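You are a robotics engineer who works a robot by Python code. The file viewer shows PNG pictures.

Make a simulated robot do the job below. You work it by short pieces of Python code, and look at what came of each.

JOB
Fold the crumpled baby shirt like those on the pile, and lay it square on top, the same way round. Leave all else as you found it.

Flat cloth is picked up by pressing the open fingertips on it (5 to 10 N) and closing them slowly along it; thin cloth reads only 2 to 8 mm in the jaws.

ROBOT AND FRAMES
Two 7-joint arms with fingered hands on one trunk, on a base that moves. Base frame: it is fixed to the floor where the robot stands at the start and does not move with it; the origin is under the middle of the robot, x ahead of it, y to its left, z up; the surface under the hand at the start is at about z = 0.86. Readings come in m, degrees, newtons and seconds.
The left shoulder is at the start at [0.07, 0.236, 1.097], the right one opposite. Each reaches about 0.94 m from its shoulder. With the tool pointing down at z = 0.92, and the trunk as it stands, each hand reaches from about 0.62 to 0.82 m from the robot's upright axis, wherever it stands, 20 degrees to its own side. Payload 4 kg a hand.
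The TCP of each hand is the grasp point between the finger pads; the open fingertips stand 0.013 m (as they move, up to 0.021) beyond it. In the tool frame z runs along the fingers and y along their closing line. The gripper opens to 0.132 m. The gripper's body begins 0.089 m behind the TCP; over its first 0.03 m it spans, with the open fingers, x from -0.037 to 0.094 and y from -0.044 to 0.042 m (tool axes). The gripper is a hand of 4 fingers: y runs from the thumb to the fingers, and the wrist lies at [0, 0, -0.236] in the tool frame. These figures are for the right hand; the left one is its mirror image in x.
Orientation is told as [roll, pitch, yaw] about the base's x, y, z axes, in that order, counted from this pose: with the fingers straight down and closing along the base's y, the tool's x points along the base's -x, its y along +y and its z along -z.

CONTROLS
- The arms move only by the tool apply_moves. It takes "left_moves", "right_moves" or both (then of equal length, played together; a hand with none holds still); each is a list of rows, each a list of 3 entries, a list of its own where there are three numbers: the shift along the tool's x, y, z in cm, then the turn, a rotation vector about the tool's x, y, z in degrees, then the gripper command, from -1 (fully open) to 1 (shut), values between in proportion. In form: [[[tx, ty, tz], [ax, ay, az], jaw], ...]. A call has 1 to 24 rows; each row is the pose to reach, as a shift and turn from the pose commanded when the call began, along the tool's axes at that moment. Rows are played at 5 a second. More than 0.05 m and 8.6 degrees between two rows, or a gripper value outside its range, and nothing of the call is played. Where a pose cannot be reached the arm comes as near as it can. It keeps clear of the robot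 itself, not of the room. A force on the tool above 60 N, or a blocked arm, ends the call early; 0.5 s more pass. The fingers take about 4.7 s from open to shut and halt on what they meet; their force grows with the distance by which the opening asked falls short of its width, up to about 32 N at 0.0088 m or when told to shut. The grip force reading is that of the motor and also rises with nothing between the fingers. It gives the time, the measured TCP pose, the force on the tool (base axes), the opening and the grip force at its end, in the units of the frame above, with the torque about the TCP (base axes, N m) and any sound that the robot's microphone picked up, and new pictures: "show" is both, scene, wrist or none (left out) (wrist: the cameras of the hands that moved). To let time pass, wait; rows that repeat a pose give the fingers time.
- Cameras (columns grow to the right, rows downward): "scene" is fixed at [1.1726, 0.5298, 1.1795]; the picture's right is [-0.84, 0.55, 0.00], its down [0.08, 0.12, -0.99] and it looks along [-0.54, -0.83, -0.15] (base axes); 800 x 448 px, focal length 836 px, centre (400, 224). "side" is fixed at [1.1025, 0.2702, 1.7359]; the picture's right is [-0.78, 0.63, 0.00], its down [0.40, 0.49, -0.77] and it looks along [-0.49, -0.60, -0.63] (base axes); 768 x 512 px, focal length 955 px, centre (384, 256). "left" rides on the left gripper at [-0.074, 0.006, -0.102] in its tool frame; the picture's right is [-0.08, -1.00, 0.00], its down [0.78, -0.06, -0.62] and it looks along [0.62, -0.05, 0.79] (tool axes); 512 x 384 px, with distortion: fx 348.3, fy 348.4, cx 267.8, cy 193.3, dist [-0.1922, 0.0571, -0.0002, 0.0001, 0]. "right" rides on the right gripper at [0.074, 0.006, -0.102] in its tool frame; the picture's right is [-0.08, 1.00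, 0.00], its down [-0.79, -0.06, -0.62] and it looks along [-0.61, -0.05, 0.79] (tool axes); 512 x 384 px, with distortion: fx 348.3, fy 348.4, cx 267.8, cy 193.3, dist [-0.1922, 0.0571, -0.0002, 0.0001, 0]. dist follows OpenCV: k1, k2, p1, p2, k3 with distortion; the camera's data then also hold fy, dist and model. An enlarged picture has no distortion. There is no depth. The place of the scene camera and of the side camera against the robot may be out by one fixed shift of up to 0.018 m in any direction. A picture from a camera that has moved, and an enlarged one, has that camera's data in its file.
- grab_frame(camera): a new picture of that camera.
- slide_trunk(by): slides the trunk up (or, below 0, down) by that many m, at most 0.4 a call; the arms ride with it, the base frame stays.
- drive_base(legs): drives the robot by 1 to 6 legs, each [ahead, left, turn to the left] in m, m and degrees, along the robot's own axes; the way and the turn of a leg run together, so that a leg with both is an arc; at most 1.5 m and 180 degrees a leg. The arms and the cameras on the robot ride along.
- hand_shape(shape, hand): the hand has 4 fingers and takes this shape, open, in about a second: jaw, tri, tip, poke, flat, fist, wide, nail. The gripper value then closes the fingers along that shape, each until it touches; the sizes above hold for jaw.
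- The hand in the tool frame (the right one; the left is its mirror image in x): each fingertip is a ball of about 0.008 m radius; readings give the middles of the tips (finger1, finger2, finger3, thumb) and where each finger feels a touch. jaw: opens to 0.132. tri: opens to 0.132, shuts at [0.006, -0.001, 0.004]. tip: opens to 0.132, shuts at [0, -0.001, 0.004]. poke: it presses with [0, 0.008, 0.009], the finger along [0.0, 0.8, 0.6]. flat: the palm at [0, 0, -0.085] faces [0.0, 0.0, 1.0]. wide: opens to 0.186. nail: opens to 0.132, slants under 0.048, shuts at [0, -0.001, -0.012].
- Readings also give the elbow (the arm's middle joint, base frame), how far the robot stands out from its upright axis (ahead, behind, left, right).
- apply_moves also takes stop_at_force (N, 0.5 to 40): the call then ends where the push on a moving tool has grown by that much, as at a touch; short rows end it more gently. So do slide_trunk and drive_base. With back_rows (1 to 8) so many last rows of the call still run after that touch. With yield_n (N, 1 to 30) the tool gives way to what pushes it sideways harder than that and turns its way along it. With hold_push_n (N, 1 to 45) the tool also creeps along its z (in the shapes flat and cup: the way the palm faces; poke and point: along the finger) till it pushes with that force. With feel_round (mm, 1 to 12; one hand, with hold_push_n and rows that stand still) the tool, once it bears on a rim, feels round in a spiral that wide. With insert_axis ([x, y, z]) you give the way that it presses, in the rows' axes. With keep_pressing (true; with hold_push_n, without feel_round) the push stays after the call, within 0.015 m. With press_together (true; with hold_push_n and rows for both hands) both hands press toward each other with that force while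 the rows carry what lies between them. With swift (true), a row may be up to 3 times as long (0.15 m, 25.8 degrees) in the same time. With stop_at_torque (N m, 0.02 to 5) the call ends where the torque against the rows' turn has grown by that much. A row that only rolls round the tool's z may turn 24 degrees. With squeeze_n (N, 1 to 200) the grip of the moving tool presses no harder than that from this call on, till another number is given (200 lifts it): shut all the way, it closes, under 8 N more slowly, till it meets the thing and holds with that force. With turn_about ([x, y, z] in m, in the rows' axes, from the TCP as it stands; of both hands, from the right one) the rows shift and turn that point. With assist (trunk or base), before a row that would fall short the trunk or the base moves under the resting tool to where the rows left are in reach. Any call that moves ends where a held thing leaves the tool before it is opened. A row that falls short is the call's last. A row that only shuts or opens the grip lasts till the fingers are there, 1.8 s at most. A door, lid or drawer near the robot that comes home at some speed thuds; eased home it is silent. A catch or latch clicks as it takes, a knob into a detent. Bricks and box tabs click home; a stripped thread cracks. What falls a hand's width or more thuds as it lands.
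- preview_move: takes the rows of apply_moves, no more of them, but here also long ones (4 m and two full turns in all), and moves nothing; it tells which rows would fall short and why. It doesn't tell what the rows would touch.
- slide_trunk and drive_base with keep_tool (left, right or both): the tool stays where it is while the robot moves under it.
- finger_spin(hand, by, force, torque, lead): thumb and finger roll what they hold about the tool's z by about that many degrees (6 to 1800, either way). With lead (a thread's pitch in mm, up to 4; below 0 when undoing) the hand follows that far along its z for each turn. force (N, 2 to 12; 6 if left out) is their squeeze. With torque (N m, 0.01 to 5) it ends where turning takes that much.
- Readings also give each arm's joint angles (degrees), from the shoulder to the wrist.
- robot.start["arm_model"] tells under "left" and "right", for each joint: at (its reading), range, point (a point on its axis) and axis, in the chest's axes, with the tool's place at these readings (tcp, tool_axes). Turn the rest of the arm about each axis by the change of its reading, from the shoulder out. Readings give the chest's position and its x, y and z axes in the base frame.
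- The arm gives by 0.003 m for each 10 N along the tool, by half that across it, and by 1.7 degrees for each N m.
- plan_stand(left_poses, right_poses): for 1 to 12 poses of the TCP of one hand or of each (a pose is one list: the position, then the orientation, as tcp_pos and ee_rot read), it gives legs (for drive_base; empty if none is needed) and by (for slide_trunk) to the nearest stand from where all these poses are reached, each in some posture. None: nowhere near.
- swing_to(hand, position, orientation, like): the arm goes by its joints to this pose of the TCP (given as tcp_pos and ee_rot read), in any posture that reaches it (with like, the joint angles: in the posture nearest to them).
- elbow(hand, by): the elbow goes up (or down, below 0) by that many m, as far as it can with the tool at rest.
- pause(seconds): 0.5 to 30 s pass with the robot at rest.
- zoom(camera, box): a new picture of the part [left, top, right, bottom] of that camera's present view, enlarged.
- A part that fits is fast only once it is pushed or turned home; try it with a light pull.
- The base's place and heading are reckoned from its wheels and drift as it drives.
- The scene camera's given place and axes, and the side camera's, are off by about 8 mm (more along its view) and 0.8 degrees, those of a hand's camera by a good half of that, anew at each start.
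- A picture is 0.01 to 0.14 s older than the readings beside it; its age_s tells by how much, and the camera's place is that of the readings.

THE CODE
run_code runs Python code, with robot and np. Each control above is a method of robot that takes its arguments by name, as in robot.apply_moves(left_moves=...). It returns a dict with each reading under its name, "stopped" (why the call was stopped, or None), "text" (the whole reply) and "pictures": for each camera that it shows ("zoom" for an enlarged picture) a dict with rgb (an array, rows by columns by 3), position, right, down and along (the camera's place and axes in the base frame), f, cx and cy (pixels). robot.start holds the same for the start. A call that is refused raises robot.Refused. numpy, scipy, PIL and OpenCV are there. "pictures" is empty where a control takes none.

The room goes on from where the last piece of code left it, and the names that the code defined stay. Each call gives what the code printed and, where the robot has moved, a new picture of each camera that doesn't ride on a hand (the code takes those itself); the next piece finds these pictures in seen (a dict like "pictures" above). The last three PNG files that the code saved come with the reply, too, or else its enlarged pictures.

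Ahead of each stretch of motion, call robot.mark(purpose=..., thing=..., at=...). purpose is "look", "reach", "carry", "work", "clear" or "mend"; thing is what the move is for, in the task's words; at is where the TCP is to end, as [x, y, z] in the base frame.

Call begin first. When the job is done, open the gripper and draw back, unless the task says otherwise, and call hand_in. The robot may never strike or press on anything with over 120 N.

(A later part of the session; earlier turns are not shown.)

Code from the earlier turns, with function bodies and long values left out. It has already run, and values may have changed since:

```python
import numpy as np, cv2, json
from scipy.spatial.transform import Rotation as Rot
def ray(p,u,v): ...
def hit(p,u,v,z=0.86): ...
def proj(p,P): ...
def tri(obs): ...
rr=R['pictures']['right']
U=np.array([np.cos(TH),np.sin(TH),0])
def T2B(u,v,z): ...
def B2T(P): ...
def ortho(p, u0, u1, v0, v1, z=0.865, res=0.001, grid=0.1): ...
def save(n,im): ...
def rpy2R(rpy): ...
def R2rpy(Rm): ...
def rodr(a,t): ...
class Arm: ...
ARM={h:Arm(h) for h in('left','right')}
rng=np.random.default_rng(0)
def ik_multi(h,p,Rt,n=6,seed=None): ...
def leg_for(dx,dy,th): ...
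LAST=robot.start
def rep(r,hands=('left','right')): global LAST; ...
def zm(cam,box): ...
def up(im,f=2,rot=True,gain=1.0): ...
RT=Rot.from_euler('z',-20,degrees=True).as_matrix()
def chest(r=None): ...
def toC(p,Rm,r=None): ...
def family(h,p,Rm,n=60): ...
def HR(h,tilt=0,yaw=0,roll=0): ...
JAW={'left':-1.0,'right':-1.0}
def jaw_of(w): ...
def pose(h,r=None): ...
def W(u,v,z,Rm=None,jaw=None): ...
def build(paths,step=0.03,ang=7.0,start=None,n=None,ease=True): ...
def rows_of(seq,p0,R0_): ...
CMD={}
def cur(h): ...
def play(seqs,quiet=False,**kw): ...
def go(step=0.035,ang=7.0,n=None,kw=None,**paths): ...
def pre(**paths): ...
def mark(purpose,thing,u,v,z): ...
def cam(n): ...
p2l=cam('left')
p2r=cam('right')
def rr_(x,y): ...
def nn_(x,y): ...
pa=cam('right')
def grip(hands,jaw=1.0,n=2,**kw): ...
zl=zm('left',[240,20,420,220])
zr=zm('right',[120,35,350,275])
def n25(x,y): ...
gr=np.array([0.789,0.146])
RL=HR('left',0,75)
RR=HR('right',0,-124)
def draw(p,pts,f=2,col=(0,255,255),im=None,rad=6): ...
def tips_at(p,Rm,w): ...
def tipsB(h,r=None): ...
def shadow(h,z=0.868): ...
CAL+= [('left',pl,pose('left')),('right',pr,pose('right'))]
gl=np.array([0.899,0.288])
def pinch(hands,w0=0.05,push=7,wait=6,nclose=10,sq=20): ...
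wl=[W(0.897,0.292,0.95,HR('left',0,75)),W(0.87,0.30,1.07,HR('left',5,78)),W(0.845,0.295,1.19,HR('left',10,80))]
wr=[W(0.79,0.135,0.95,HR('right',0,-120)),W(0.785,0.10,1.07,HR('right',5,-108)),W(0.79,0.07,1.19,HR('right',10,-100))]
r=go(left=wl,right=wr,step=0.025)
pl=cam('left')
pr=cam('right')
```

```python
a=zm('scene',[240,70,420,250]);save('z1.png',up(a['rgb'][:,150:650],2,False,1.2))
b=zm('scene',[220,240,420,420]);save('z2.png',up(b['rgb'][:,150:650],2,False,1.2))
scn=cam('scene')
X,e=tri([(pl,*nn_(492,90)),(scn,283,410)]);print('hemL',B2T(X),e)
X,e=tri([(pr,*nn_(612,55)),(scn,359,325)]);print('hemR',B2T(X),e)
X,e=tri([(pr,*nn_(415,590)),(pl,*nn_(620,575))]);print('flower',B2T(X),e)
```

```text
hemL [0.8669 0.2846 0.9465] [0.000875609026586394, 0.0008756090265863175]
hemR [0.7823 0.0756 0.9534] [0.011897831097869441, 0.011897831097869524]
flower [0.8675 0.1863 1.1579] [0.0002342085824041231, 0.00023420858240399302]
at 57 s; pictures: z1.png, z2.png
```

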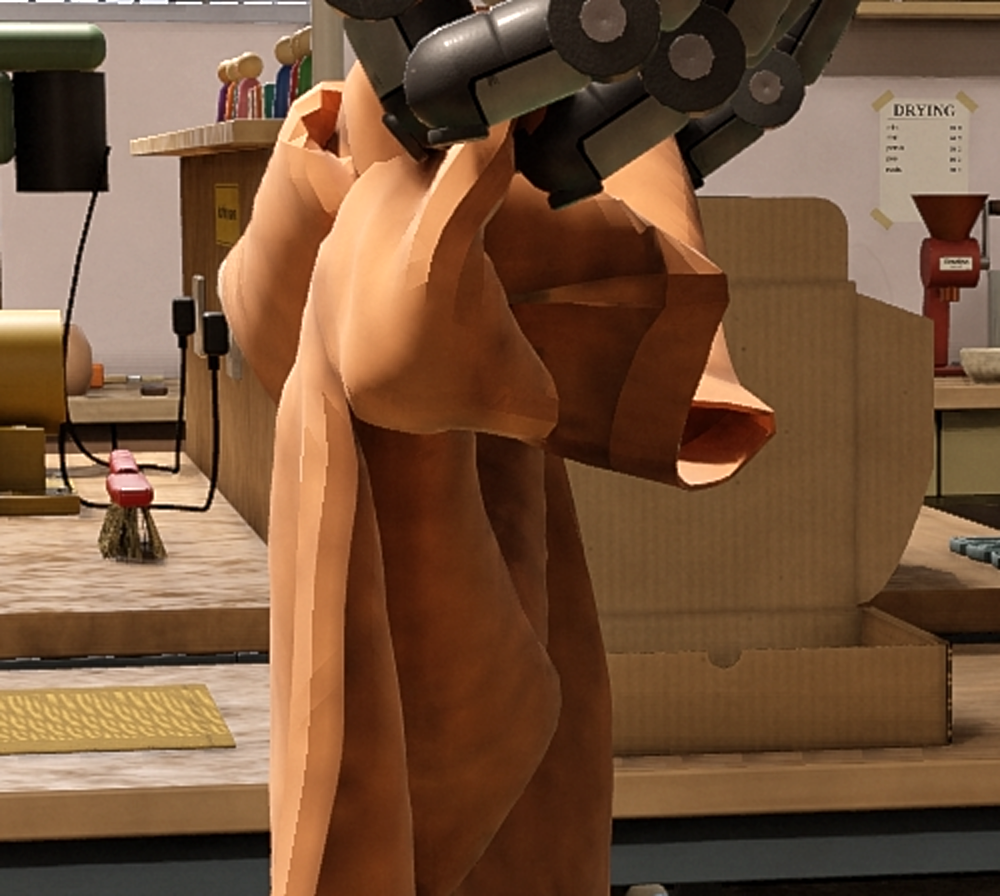

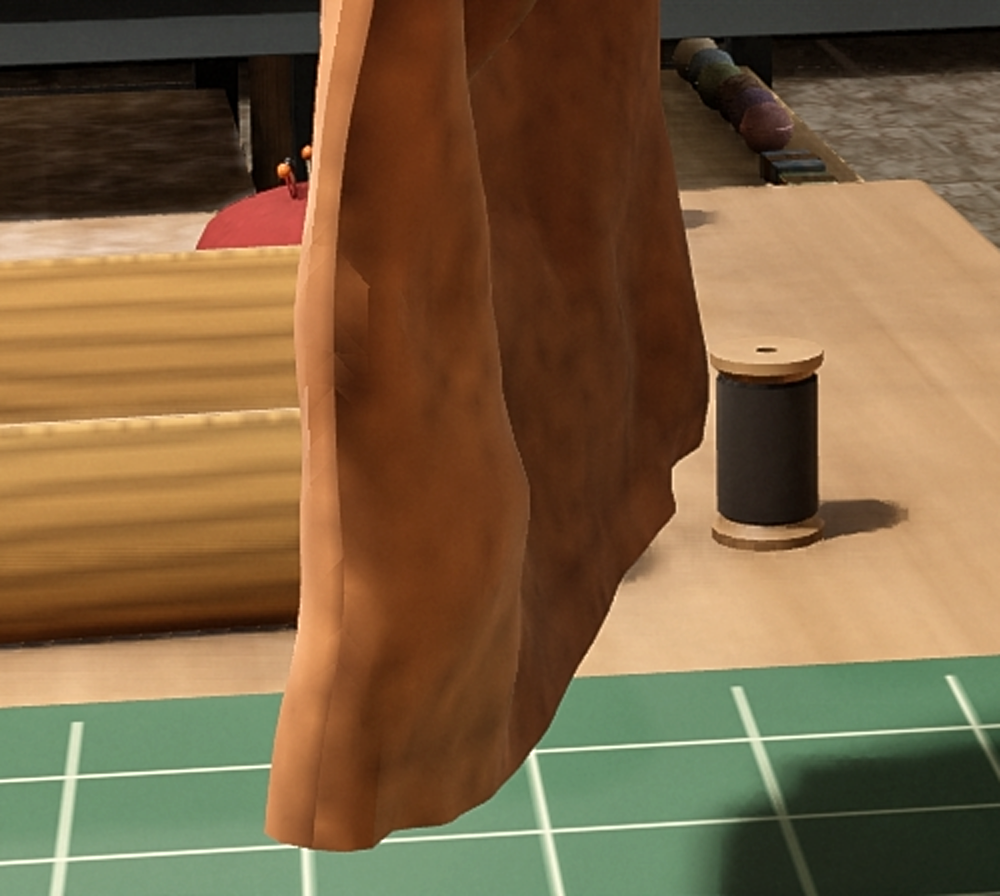

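```python
def best(h,p,Rm,bu,bv,cz,head=0,seeds=None):
    A=RT@Rot.from_euler('z',head,degrees=True).as_matrix();c=T2B(bu+0.006,bv,cz)
    pc,Rc=A.T@(p-c),A.T@Rm;a=ARM[h];bq=None;bm=-99
    for s in seeds or ([95,20,-115,80,-62,0,-30],[75,45,-90,110,-60,-20,-60],[120,40,-120,110,-60,10,-30],[60,50,-70,120,-50,-50,0]):
        q,ep,er=a.ik(pc,Rc,np.array(s,float),it=60,marg=1,center=0.03)
        m=np.min(np.minimum(q-a.rng[:,0],a.rng[:,1]-q)) if (ep<0.002 and er<1) else -round(ep*1000)
        if m>bm: bm,bq=m,q
    return round(bm),np.round(bq).astype(int)
keys={
 'laystartL':('left',T2B(0.56,0.295,1.07),HR('left',0,90)),
 'laystartR':('right',T2B(0.56,0.045,1.07),HR('right',0,-90)),
 'layendL':('left',T2B(0.80,0.295,0.89),HR('left',-15,90)),
 'layendR':('right',T2B(0.80,0.045,0.89),HR('right',-15,-90)),
 'hemL by L':('left',T2B(0.62,0.27,0.875),HR('left',0,0)),
 'hemR by R':('right',T2B(0.62,0.07,0.875),HR('right',0,0)),
 'hemL by R':('right',T2B(0.62,0.27,0.875),HR('right',0,0)),
 'hemR by L':('left',T2B(0.62,0.07,0.875),HR('left',0,0)),
 'slvL':('left',T2B(0.81,0.33,0.875),HR('left',0,0)),
 'shL':('left',T2B(0.86,0.23,0.875),HR('left',0,90,-18)),
 'shR':('right',T2B(0.86,0.11,0.875),HR('right',0,-90,18)),
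 'overL':('left',T2B(0.57,0.22,0.87),HR('left',55,90,-20)),
 'overR':('right',T2B(0.57,0.12,0.87),HR('right',55,-90,20)),
}
for k,(h,p,Rm) in keys.items():
    print(k,[ (bu,best(h,p,Rm,bu,0.148,1.326)[0]) for bu in (0.23,0.17,0.12)],best(h,p,Rm,0.17,0.148,1.326)[1])
```

```text
laystartL [(0.23, -3), (0.17, 11), (0.12, 14)] [ 119   36 -112  133  -71   15    5]
laystartR [(0.23, 3), (0.17, 14), (0.12, 16)] [ 118   29 -110  130  -69   15   10]
layendL [(0.23, 12), (0.17, 1), (0.12, -29)] [  86   -6 -146   28  -68   55  -50]
layendR [(0.23, 12), (0.17, -3), (0.12, -30)] [  86   -9 -146   28  -66   55  -45]
hemL by L [(0.23, 21), (0.17, 23), (0.12, 24)] [  93   25 -121  108  -61   -6 -100]
hemR by R [(0.23, 21), (0.17, 23), (0.12, 24)] [  92   19 -120  105  -61   -5  -96]
hemL by R [(0.23, 12), (0.17, 12), (0.12, 10)] [  86  -11 -112   76  -69    1  -92]
hemR by L [(0.23, 18), (0.17, 17), (0.12, 16)] [  89   -6 -116   85  -65    2  -89]
slvL [(0.23, 24), (0.17, 23), (0.12, 18)] [  91   16 -124   62  -60   16 -130]
shL [(0.23, 29), (0.17, 24), (0.12, -9)] [  81    5 -111   31  -60   29  -55]
shR [(0.23, 30), (0.17, 22), (0.12, -14)] [  81   -1 -116   29  -56   33  -50]
overL [(0.23, 12), (0.17, 20), (0.12, 24)] [  -3   35  -75  124   62  -38 -152]
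overR [(0.23, 5), (0.17, 16), (0.12, 21)] [  65   15 -126  121  -60  -99   20]
at 57 s; pictures: none, as the robot has not moved
```

```python
VC=0.168;HS=0.122
def both(u,z,tilt,hs=HS,vc=VC,jaw=None,roll=0):
    return W(u,vc+hs,z,HR('left',tilt,90,-roll),jaw),W(u,vc-hs,z,HR('right',tilt,-90,roll),jaw)
P=[both(0.70,1.16,0),both(0.585,1.12,-12),both(0.565,1.05,-14),both(0.66,0.995,-14),both(0.755,0.925,-14)]
pre(left=[p[0] for p in P],right=[p[1] for p in P])
for px in ((935,122),(995,135),(985,152)):
    o,d=ray(rr,px[0]/2,px[1]/2);t=(0.57-o@U)/(d@U);print(B2T(o+t*d))
```

```text
preview: every row is in reach
left fingertips at the last pose, as now bent (base frame): [[0.816, 0.036, 0.924], [0.793, 0.02, 0.923], [0.796, -0.005, 0.923], [0.813, 0.013, 0.923]]
right fingertips at the last pose, as now bent (base frame): [[0.72, -0.237, 0.924], [0.711, -0.21, 0.922], [0.735, -0.194, 0.924], [0.728, -0.216, 0.925]]
[0.57   0.0922 0.3799]
[0.57   0.2968 0.225 ]
[0.57   0.1114 0.4649]
at 57 s; pictures: scene, side
```

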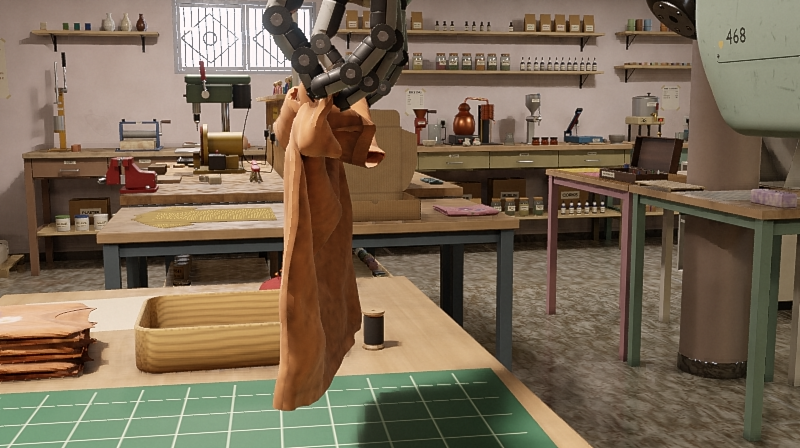

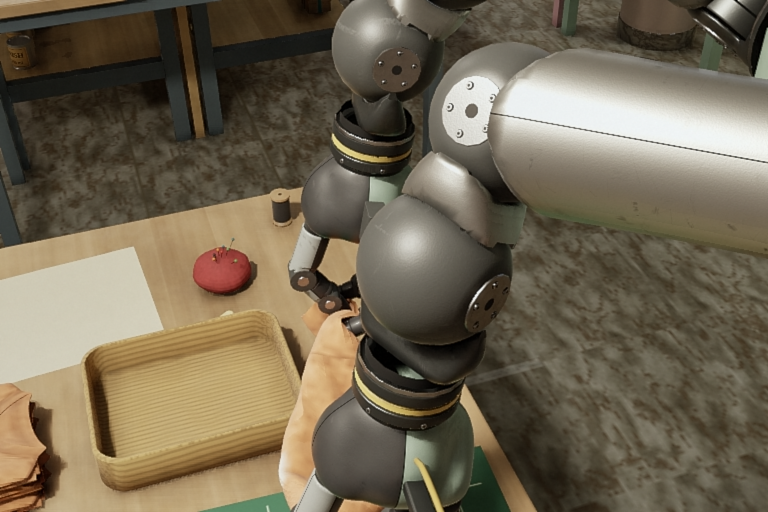

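```python
mark('carry','baby shirt',0.565,VC+HS,1.05)
P=[both(0.70,1.16,0),both(0.575,1.125,-12),both(0.555,1.05,-14)]
r=go(left=[p[0] for p in P],right=[p[1] for p in P],step=0.025)
pl=cam('left');pr=cam('right');save('left.png',up(pl['rgb'],2,False));save('right.png',up(pr['rgb'],2,False))
```

```text
t 61.5 stopped None base [0.2674, 0.0607, -20.6] chest z 1.3262
  left uvz [0.5548 0.2903 1.0501] rpyT [13.9  0.1 89.9] F [-0.2, 0.3, -0.1] open 0.0012 gf 20.1 q [ 120.   35. -117.  136.  -65.   24.    8.]
  right uvz [0.5555 0.0463 1.0496] rpyT [13.7 -0.1 89.9] F [0.1, 0.3, -0.2] open 0.0 gf 20.6 q [ 117.   27. -113.  132.  -64.   24.   13.]
  >> ["left joints allow a turn about the tool's z of: [180.0, -160.0]", "right joints allow a turn about the tool's z of: [160.0, -190.0]"]
at 62 s; pictures: scene, side, left.png, right.png
```

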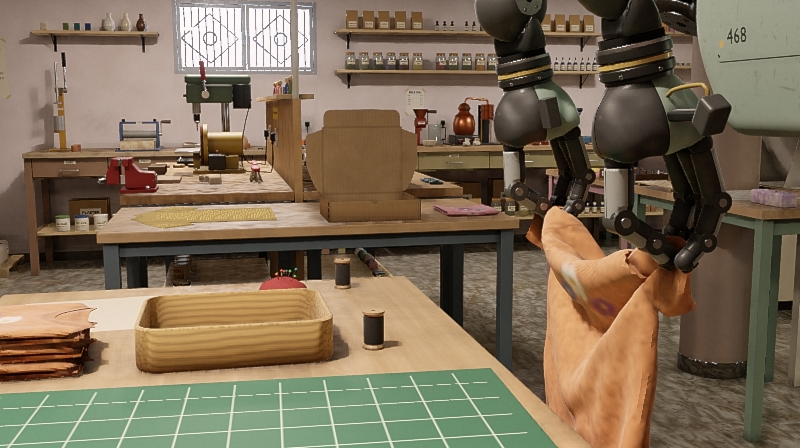

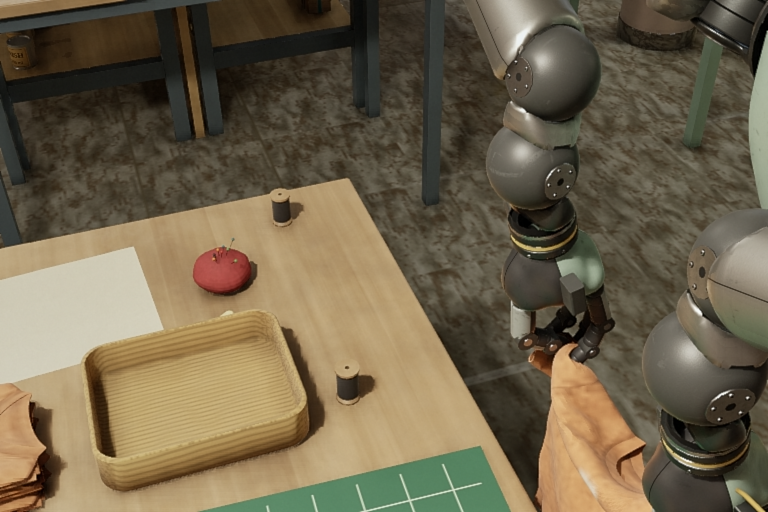

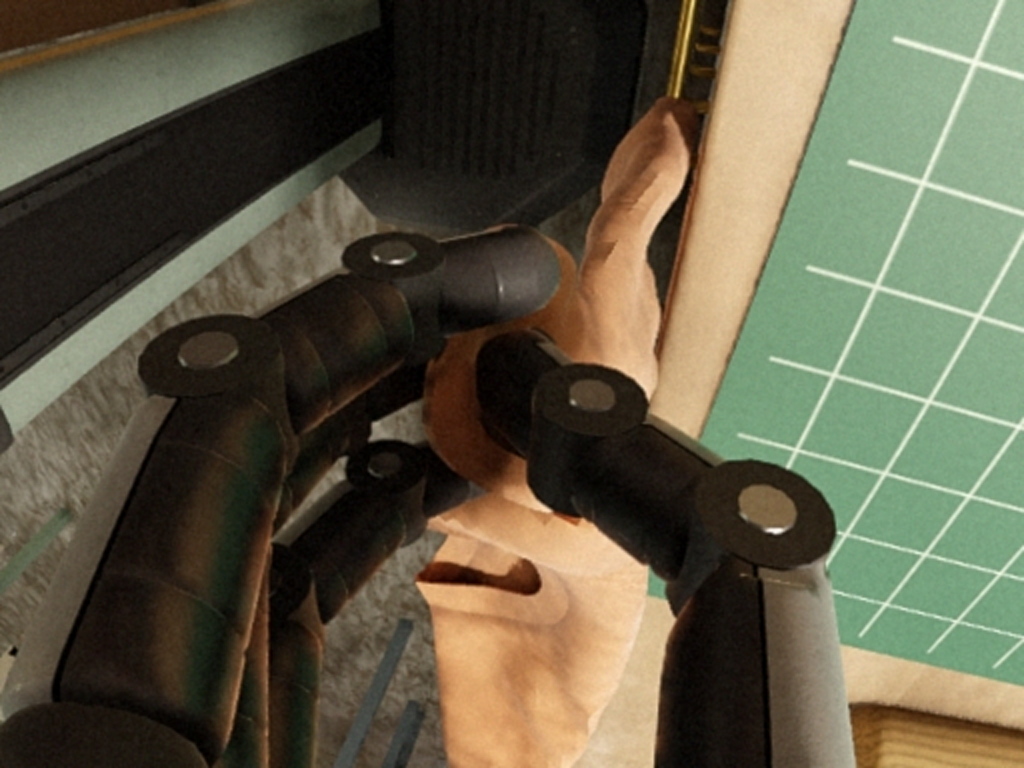

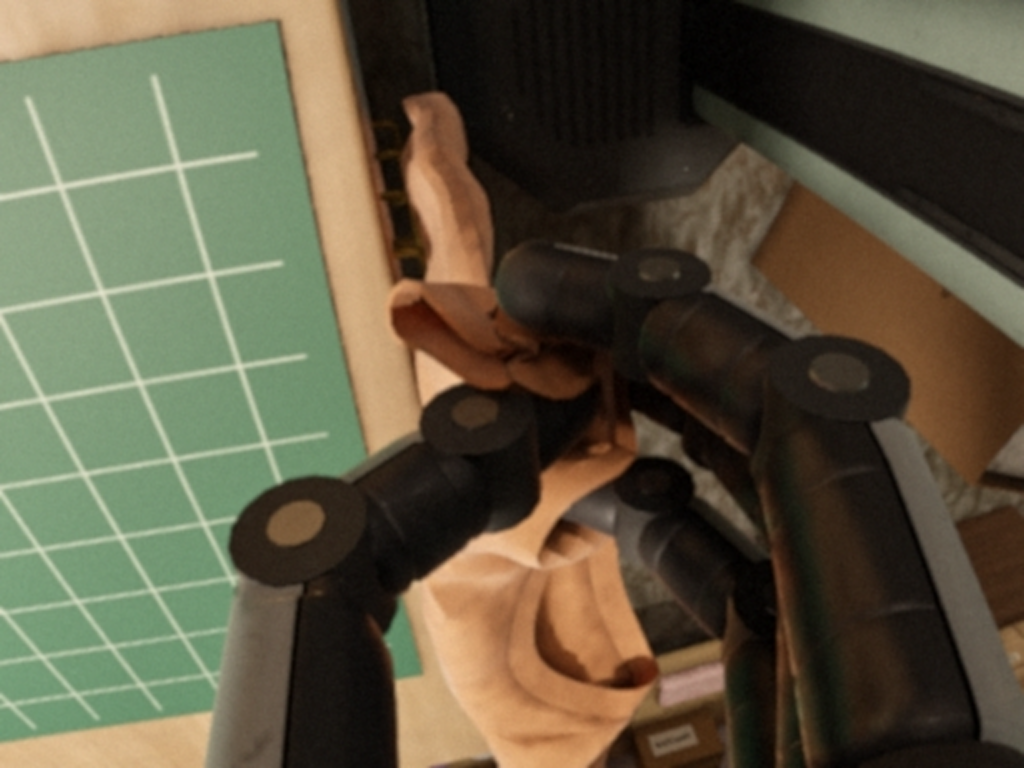

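```python
HS=0.13
mark('carry','baby shirt',0.755,VC+HS,0.925)
P=[both(0.66,0.995,-14,0.128),both(0.755,0.925,-14,HS)]
r=go(left=[p[0] for p in P],right=[p[1] for p in P],step=0.02)
pl=cam('left');pr=cam('right');save('left.png',up(pl['rgb'],2,False));save('right.png',up(pr['rgb'],2,False))
a=zm('scene',[300,268,620,448]);save('z1.png',up(a['rgb'],1.5,False))
```

```text
t 65.7 stopped None base [0.2674, 0.0607, -20.6] chest z 1.326
  left uvz [0.7549 0.2978 0.9248] rpyT [14.1  0.2 90.3] F [-0.5, 0.3, -0.1] open 0.0009 gf 20.1 q [ 101.   20. -128.   86.  -63.   26.  -25.]
  right uvz [0.7548 0.0383 0.9251] rpyT [14.  -0.1 90. ] F [-0.3, 0.3, -0.3] open 0.0 gf 20.3 q [ 100.   13. -126.   82.  -63.   28.  -23.]
  >> ["left joints allow a turn about the tool's z of: [150.0, -200.0]", "right joints allow a turn about the tool's z of: [200.0, -160.0]"]
at 66 s; pictures: scene, side, left.png, right.png, z1.png
```

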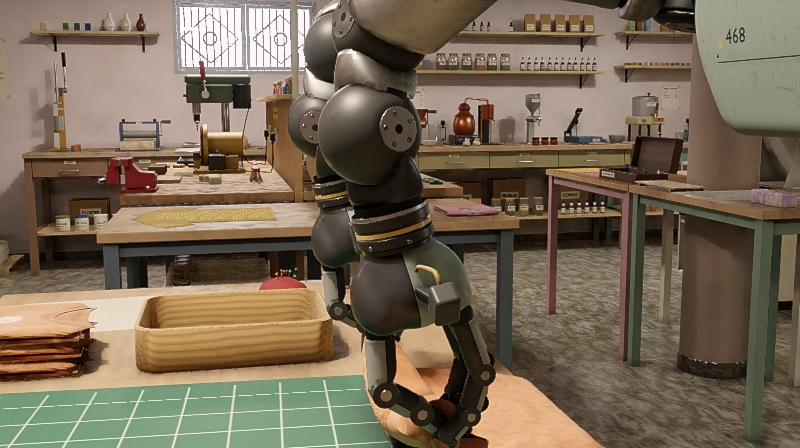

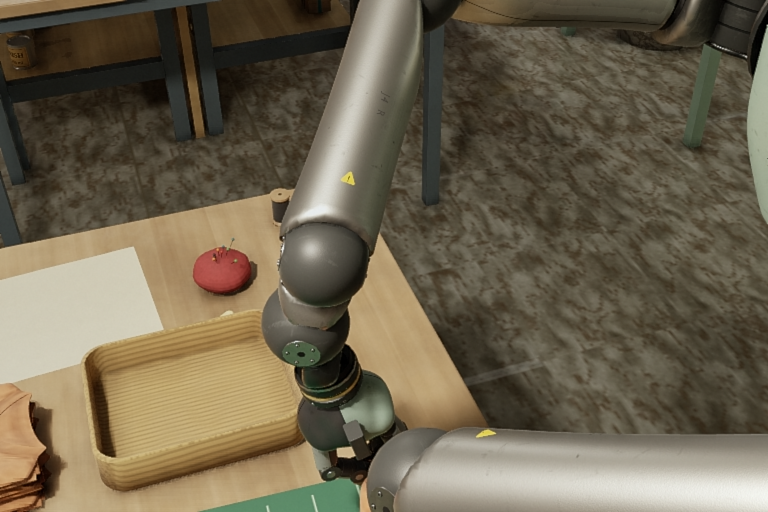

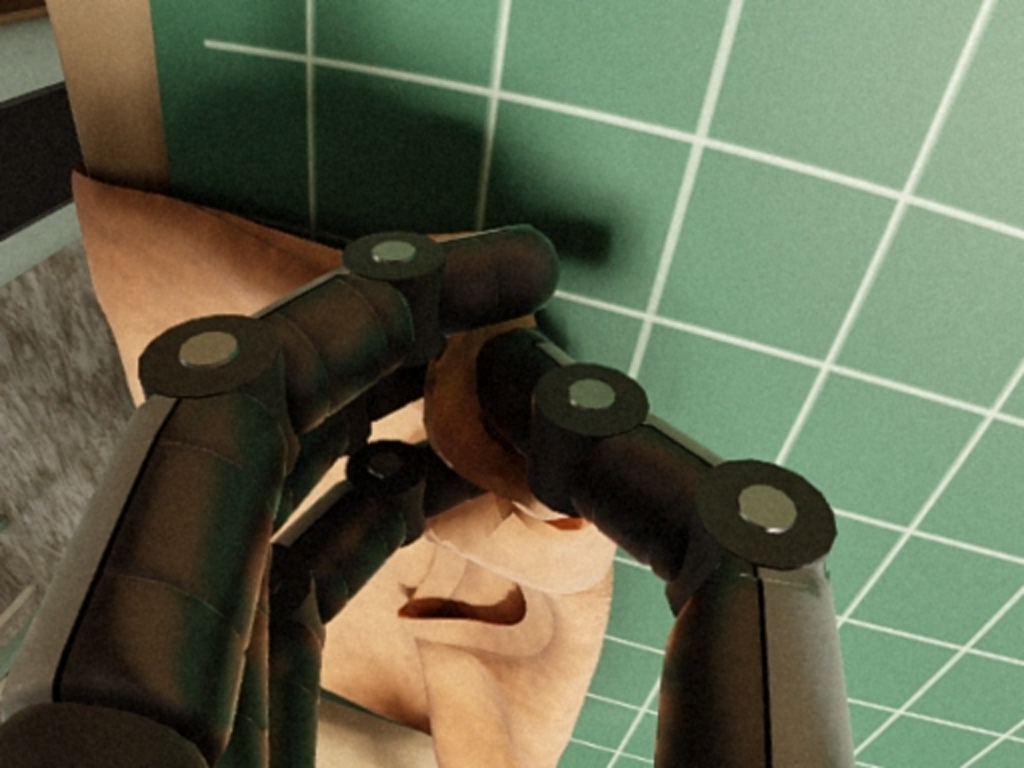

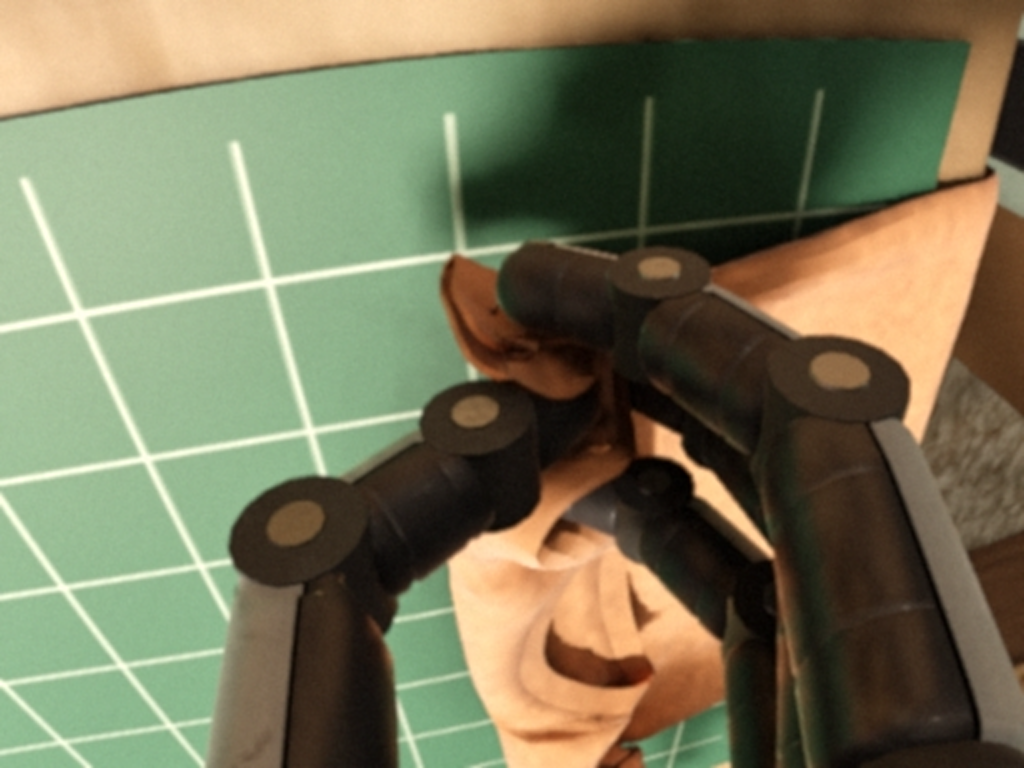

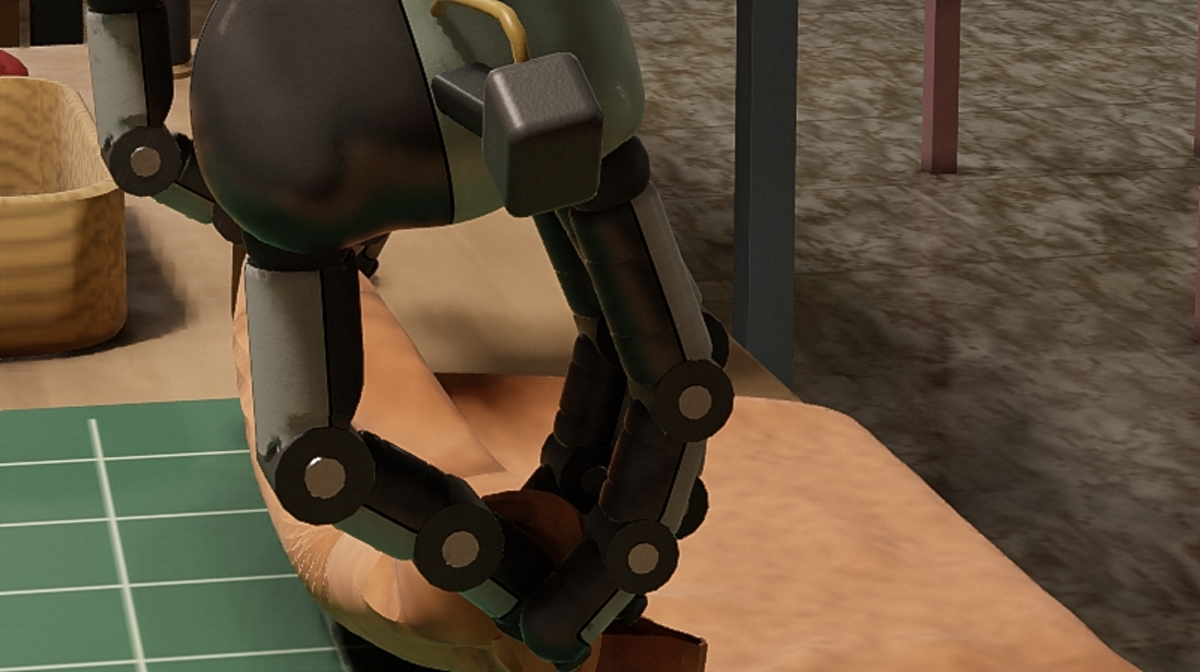

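```python
mark('carry','baby shirt',0.79,VC+0.135,0.888)
P=[both(0.79,0.888,-14,0.135)]
r=go(left=[p[0] for p in P],right=[p[1] for p in P],step=0.012)
mark('clear','baby shirt',0.76,0.31,1.08)
r=grip(['left','right'],jaw_of(0.035),n=1)
wl=[W(0.795,0.308,0.93,HR('left',-10,90),jaw_of(0.06)),W(0.76,0.31,1.08,HR('left',10,80,12),jaw_of(0.11))]
wr=[W(0.795,0.028,0.93,HR('right',-10,-90),jaw_of(0.06)),W(0.76,0.026,1.08,HR('right',10,-80,-12),jaw_of(0.11))]
r=go(left=wl,right=wr,step=0.03)
pl=cam('left');pr=cam('right');save('left.png',up(pl['rgb'],2,False));save('right.png',up(pr['rgb'],2,False))
CAL+= [('left',pl,pose('left')),('right',pr,pose('right'))]
save('o1.png',np.hstack([ortho(pl,0.52,0.95,-0.05,0.40,z=0.865,res=0.0006,grid=0.05),ortho(pr,0.52,0.95,-0.05,0.40,z=0.865,res=0.0006,grid=0.05)]))
```

```text
t 67.8 stopped None base [0.2674, 0.0607, -20.6] chest z 1.329
  left uvz [0.7908 0.3035 0.8881] rpyT [14.  -0.2 89.8] F [-0.3, 0.1, 0.0] open 0.0009 gf 19.7 q [  94.   15. -127.   70.  -65.   27.  -34.]
  right uvz [0.7901 0.0329 0.8876] rpyT [13.9 -0.1 90. ] F [-0.5, 0.4, -0.2] open 0.0 gf 20.1 q [  94.    8. -127.   67.  -64.   29.  -31.]
  >> ["left joints allow a turn about the tool's z of: [150.0, -210.0]", "right joints allow a turn about the tool's z of: [210.0, -150.0]"]
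t 69.3 stopped None base [0.2674, 0.0607, -20.6] chest z 1.329
  left uvz [0.791  0.3036 0.8878] rpyT [14.  -0.2 89.8] F [-0.2, 0.3, 0.0] open 0.0348 gf 0.1 q [  94.   15. -127.   70.  -65.   27.  -34.]
  right uvz [0.7903 0.033  0.8876] rpyT [13.9 -0.1 90. ] F [-0.4, 0.2, -0.1] open 0.0357 gf 0.1 q [  94.    8. -127.   67.  -64.   29.  -31.]
t 72.1 stopped None base [0.2674, 0.0607, -20.6] chest z 1.3266
  left uvz [0.7587 0.3101 1.0801] rpyT [ -7.8 -13.6  79.9] F [0.1, 0.0, -0.2] open 0.1086 gf 0.0 q [ 124.   22. -123.  112.  -72.   11.  -17.]
  right uvz [0.7595 0.0272 1.0802] rpyT [ -7.4  13.6 100.1] F [-0.2, 0.5, -0.2] open 0.1086 gf 0.0 q [ 122.   14. -120.  107.  -73.   13.  -15.]
  >> ["left joints allow a turn about the tool's z of: [160.0, -190.0]", "right joints allow a turn about the tool's z of: [190.0, -160.0]"]
at 72 s; pictures: scene, side, left.png, right.png, o1.png
```

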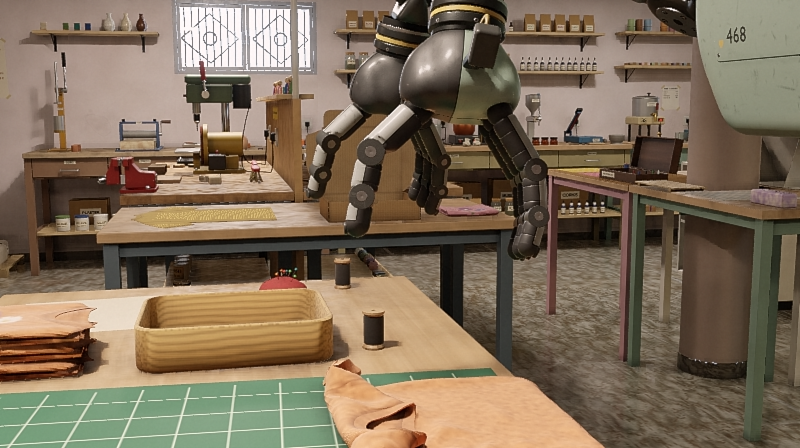

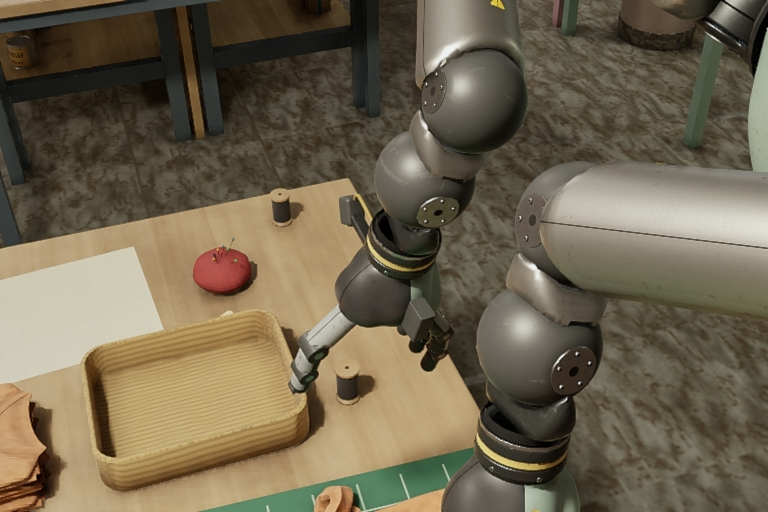

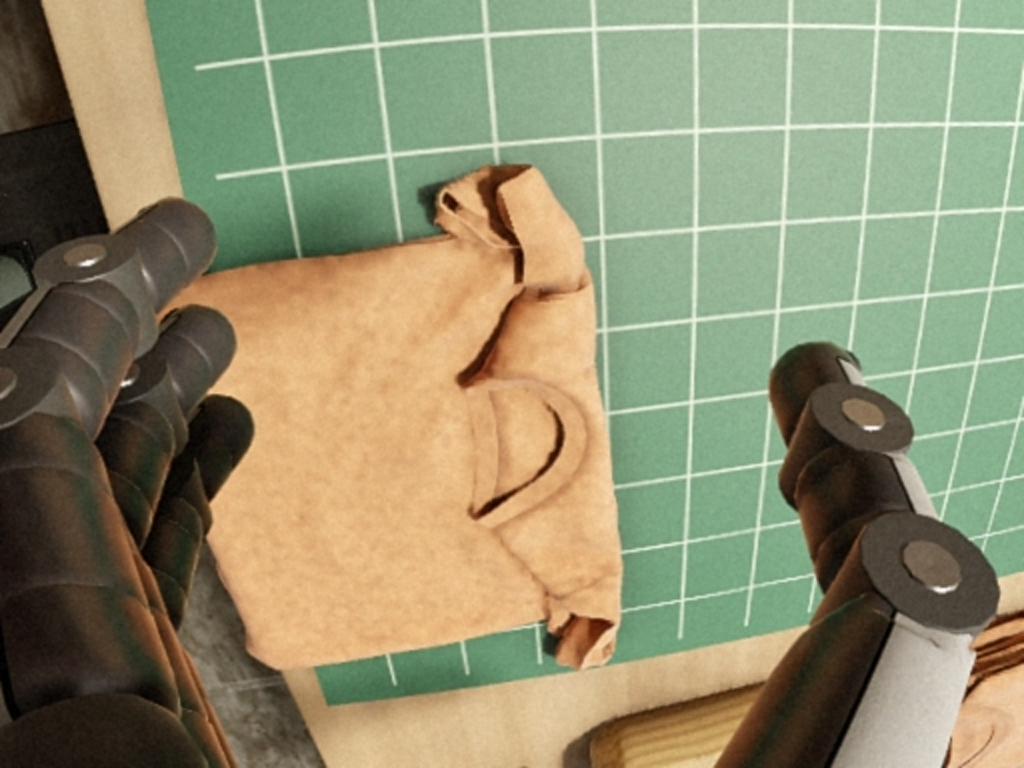

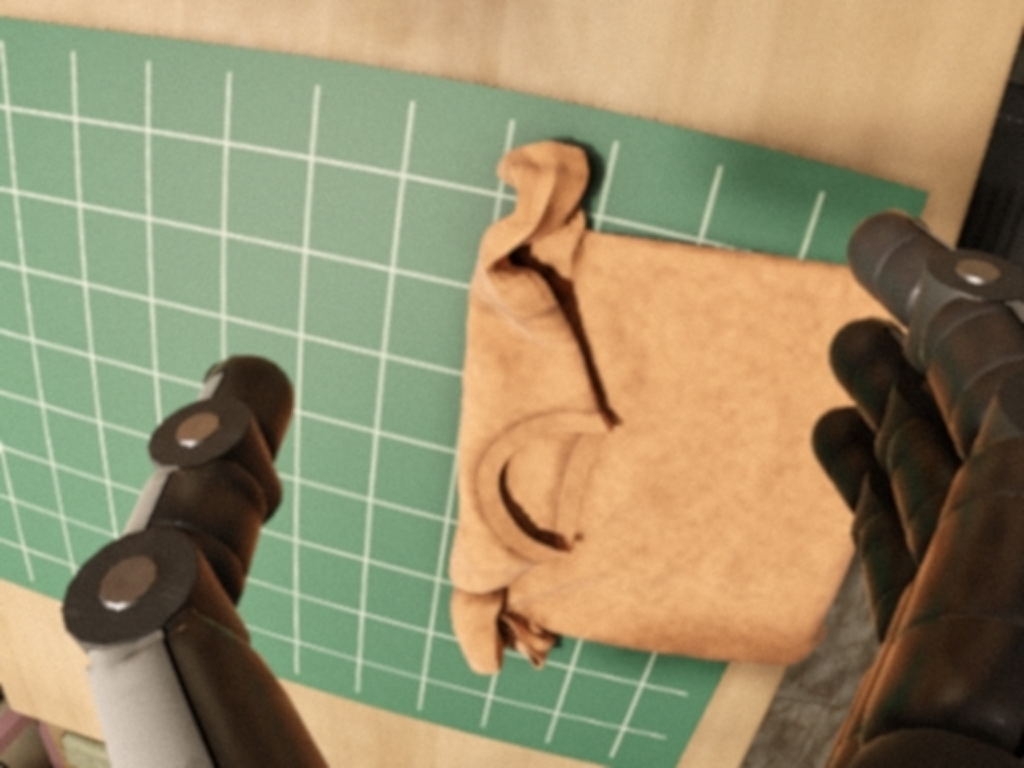

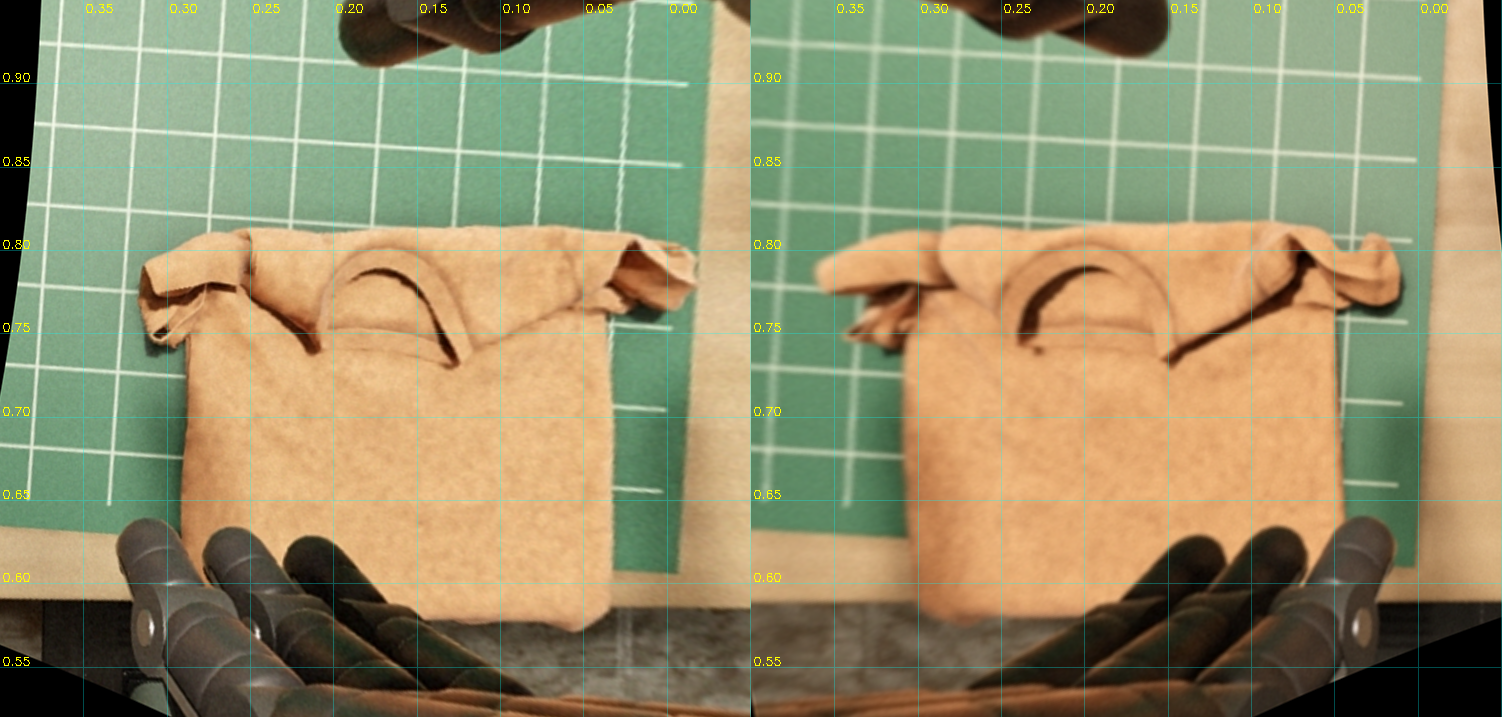

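```python
from scipy.optimize import least_squares
from scipy import ndimage as ndi
def norm_xy(p,uv):
    uv=np.asarray(uv,float).reshape(-1,2)
    if 'dist' in p:
        K=np.array([[p['f'],0,p['cx']],[0,p.get('fy',p['f']),p['cy']],[0,0,1]])
        return cv2.undistortPointsIter(uv[:,None,:],K,np.array(p['dist']),None,None,(3,30,1e-9))[:,0]
    return (uv-[p['cx'],p['cy']])/p['f']
def gridpix(p,nmax=500):
    im=p['rgb'].astype(np.float32);g=(im[...,1]-im[...,0])/(im[...,1]+10)
    green=ndi.gaussian_filter(g,0.8)>0.10
    mat=cv2.morphologyEx(green.astype(np.uint8),cv2.MORPH_CLOSE,np.ones((11,11),np.uint8));mat=cv2.morphologyEx(mat,cv2.MORPH_OPEN,np.ones((15,15),np.uint8));mat=cv2.erode(mat,np.ones((9,9),np.uint8))>0
    Lm=np.log(im[...,0]+20);s=1.5
    hxx=ndi.gaussian_filter(Lm,s,order=(0,2));hyy=ndi.gaussian_filter(Lm,s,order=(2,0));hxy=ndi.gaussian_filter(Lm,s,order=(1,1));gx=ndi.gaussian_filter(Lm,s,order=(0,1));gy=ndi.gaussian_filter(Lm,s,order=(1,0))
    lam=(hxx+hyy)/2-np.sqrt(((hxx-hyy)/2)**2+hxy**2);th=0.5*np.arctan2(2*hxy,hxx-hyy)+np.pi/2;nx,ny=np.cos(th),np.sin(th)
    t=-(gx*nx+gy*ny)/np.minimum(lam,-1e-6);ok=mat&(lam<-0.018)&(np.abs(t)<0.55)
    y,x=np.nonzero(ok);uv=np.c_[x+t[ok]*nx[ok],y+t[ok]*ny[ok]]
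    if len(uv)>nmax: uv=uv[rng.choice(len(uv),nmax,replace=False)]
    return uv
CORR={'left':np.zeros(6),'right':np.zeros(6),'scene':np.zeros(6),'side':np.zeros(6)}
def fix(p,n,c=None):
    c=CORR[n] if c is None else c;A=np.array([p['right'],p['down'],p['along']]).T;q=dict(p);A2=A@Rot.from_rotvec(c[3:]).as_matrix()
    q['position']=np.array(p['position'])+A@c[:3];q['right'],q['down'],q['along']=A2.T;return q
def plane_pts(p,xy,z):
    D=np.array(p['along'])+xy[:,:1]*np.array(p['right'])+xy[:,1:]*np.array(p['down']);o=np.array(p['position'])
    return B2T(o+D*((z-o[2])/D[:,2:]))
VIEWS=[('left',p1left),('left',p2l),('right',p2r),('left',zl),('right',zr),('right',pa)]+[(n,p) for n,p,_ in CAL]
GP=[norm_xy(p,gridpix(p)) for n,p in VIEWS];print([len(g) for g in GP])
MAT=np.array([0.7727,0.2315,np.radians(-4.0),0.05,0.863])
def gres(p,xy,m):
    P=plane_pts(p,xy,m[4]);c,s=np.cos(m[2]),np.sin(m[2]);d=P[:,:2]-m[:2];a=(d[:,0]*c+d[:,1]*s)/m[3];b=(-d[:,0]*s+d[:,1]*c)/m[3]
    ra=(a-np.round(a))*m[3];rb=(b-np.round(b))*m[3];return np.where(np.abs(ra)<np.abs(rb),ra,rb)
# fingertip balls as seen (2x pixels) in the pictures of CAL[0], CAL[1]
TIPOBS=[('left',CAL[0],[[-0.0234,0.0326,0.0052],[-0.0001,-0.0344,0.003],[0,0.0326,0.0052]],[(330,248),(668,378),(340,352)]),('right',CAL[1],[[0.023,0.0319,0.0052],[-0.0002,-0.033,0.003],[0,0.0319,0.0052]],[(738,260),(386,388),(730,366)])]
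def resid(x):
    m=x[:5];c={'left':x[5:11],'right':x[11:17]};out=[]
    for i,((n,p),xy) in enumerate(zip(VIEWS,GP)):
        q=fix(p,n,c[n]);e=x[17+6*i:23+6*i];q=fix(q,n,e)
        out.append(gres(q,xy,m)/0.001*0.3);out.append(np.r_[e[:3]/0.0015,e[3:]/0.003])
    for n in c: out.append(np.r_[c[n][:3]/0.004,c[n][3:]/0.008])
    for n,(nn,p,(pp,Rm)),tt,px in TIPOBS:
        q=fix(p,n,c[n]);out.append(((proj(q,[pp+Rm@np.array(t) for t in tt])[:,:2]-np.array([nn_(*a) for a in px]))/4).ravel())
    out.append([(m[4]-0.863)/0.002]);return np.concatenate(out)
x0=np.r_[MAT,np.zeros(12+6*len(VIEWS))]
for fs in (2.0,0.5):
    sol=least_squares(resid,x0,loss='soft_l1' if fs>1 else 'cauchy',f_scale=fs if fs>1 else 1.0,x_scale=0.003,max_nfev=40);x0=sol.x
print('mat',x0[:5],np.degrees(x0[2]));print('left',x0[5:8],np.degrees(x0[8:11]));print('right',x0[11:14],np.degrees(x0[14:17]))
for i,((n,p),xy) in enumerate(zip(VIEWS,GP)):
    e=x0[17+6*i:23+6*i];c=x0[5:11] if n=='left' else x0[11:17]
    print(n,'raw %.1f'%(1e3*np.median(np.abs(gres(p,xy,x0[:5])))),'mount %.1f'%(1e3*np.median(np.abs(gres(fix(p,n,c),xy,x0[:5])))),'own %.1f'%(1e3*np.median(np.abs(gres(fix(fix(p,n,c),n,e),xy,x0[:5])))),np.round(e[:3]*1e3,1),np.round(np.degrees(e[3:]),2))
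zl3=zm('left',[200,70,320,160]);save('z1.png',up(zl3['rgb'],2,False))
zr3=zm('right',[215,60,335,170]);save('z2.png',up(zr3['rgb'],2,False))
a=zm('scene',[310,345,490,448]);save('z3.png',up(a['rgb'],1.5,False))
```

```text
[500, 500, 500, 500, 500, 500, 500, 500, 500, 500]
mat [ 0.7778  0.2342 -0.0598  0.0495  0.8641] -3.424387452312545
left [ 0.0047 -0.0021 -0.006 ] [ 0.5325  0.0646 -0.5106]
right [-0.004  -0.0051 -0.0062] [ 0.1369 -0.3034  0.0194]
left raw 1.7 mount 1.1 own 0.1 [-0.7 -0.9  0.2] [ 0.07  0.   -0.04]
left raw 4.1 mount 1.5 own 0.1 [-0.4  0.4  0.6] [-0.02 -0.18 -0.07]
right raw 7.1 mount 1.3 own 0.1 [0.3 0.6 0.5] [-0.01  0.1   0.01]
left raw 3.3 mount 3.0 own 0.1 [0.2 1.6 2.1] [-0.1  -0.29 -0.12]
right raw 6.3 mount 1.2 own 0.0 [ 1.1 -0.4 -0.5] [ 0.1   0.03 -0.01]
right raw 7.1 mount 0.3 own 0.0 [0.  0.1 0.3] [0.01 0.02 0.02]
left raw 6.1 mount 1.1 own 0.1 [-0.1 -0.8 -2.3] [0.11 0.08 0.07]
right raw 4.8 mount 1.9 own 0.1 [-2.1  0.  -1.4] [-0.04 -0.1   0.03]
left raw 7.4 mount 1.3 own 0.1 [ 2.2 -0.6 -0.9] [0.01 0.16 0.18]
right raw 5.5 mount 0.7 own 0.1 [-0.1 -0.1 -0.1] [-0.04 -0.08 -0.04]
at 72 s; pictures: z1.png, z2.png, z3.png
```

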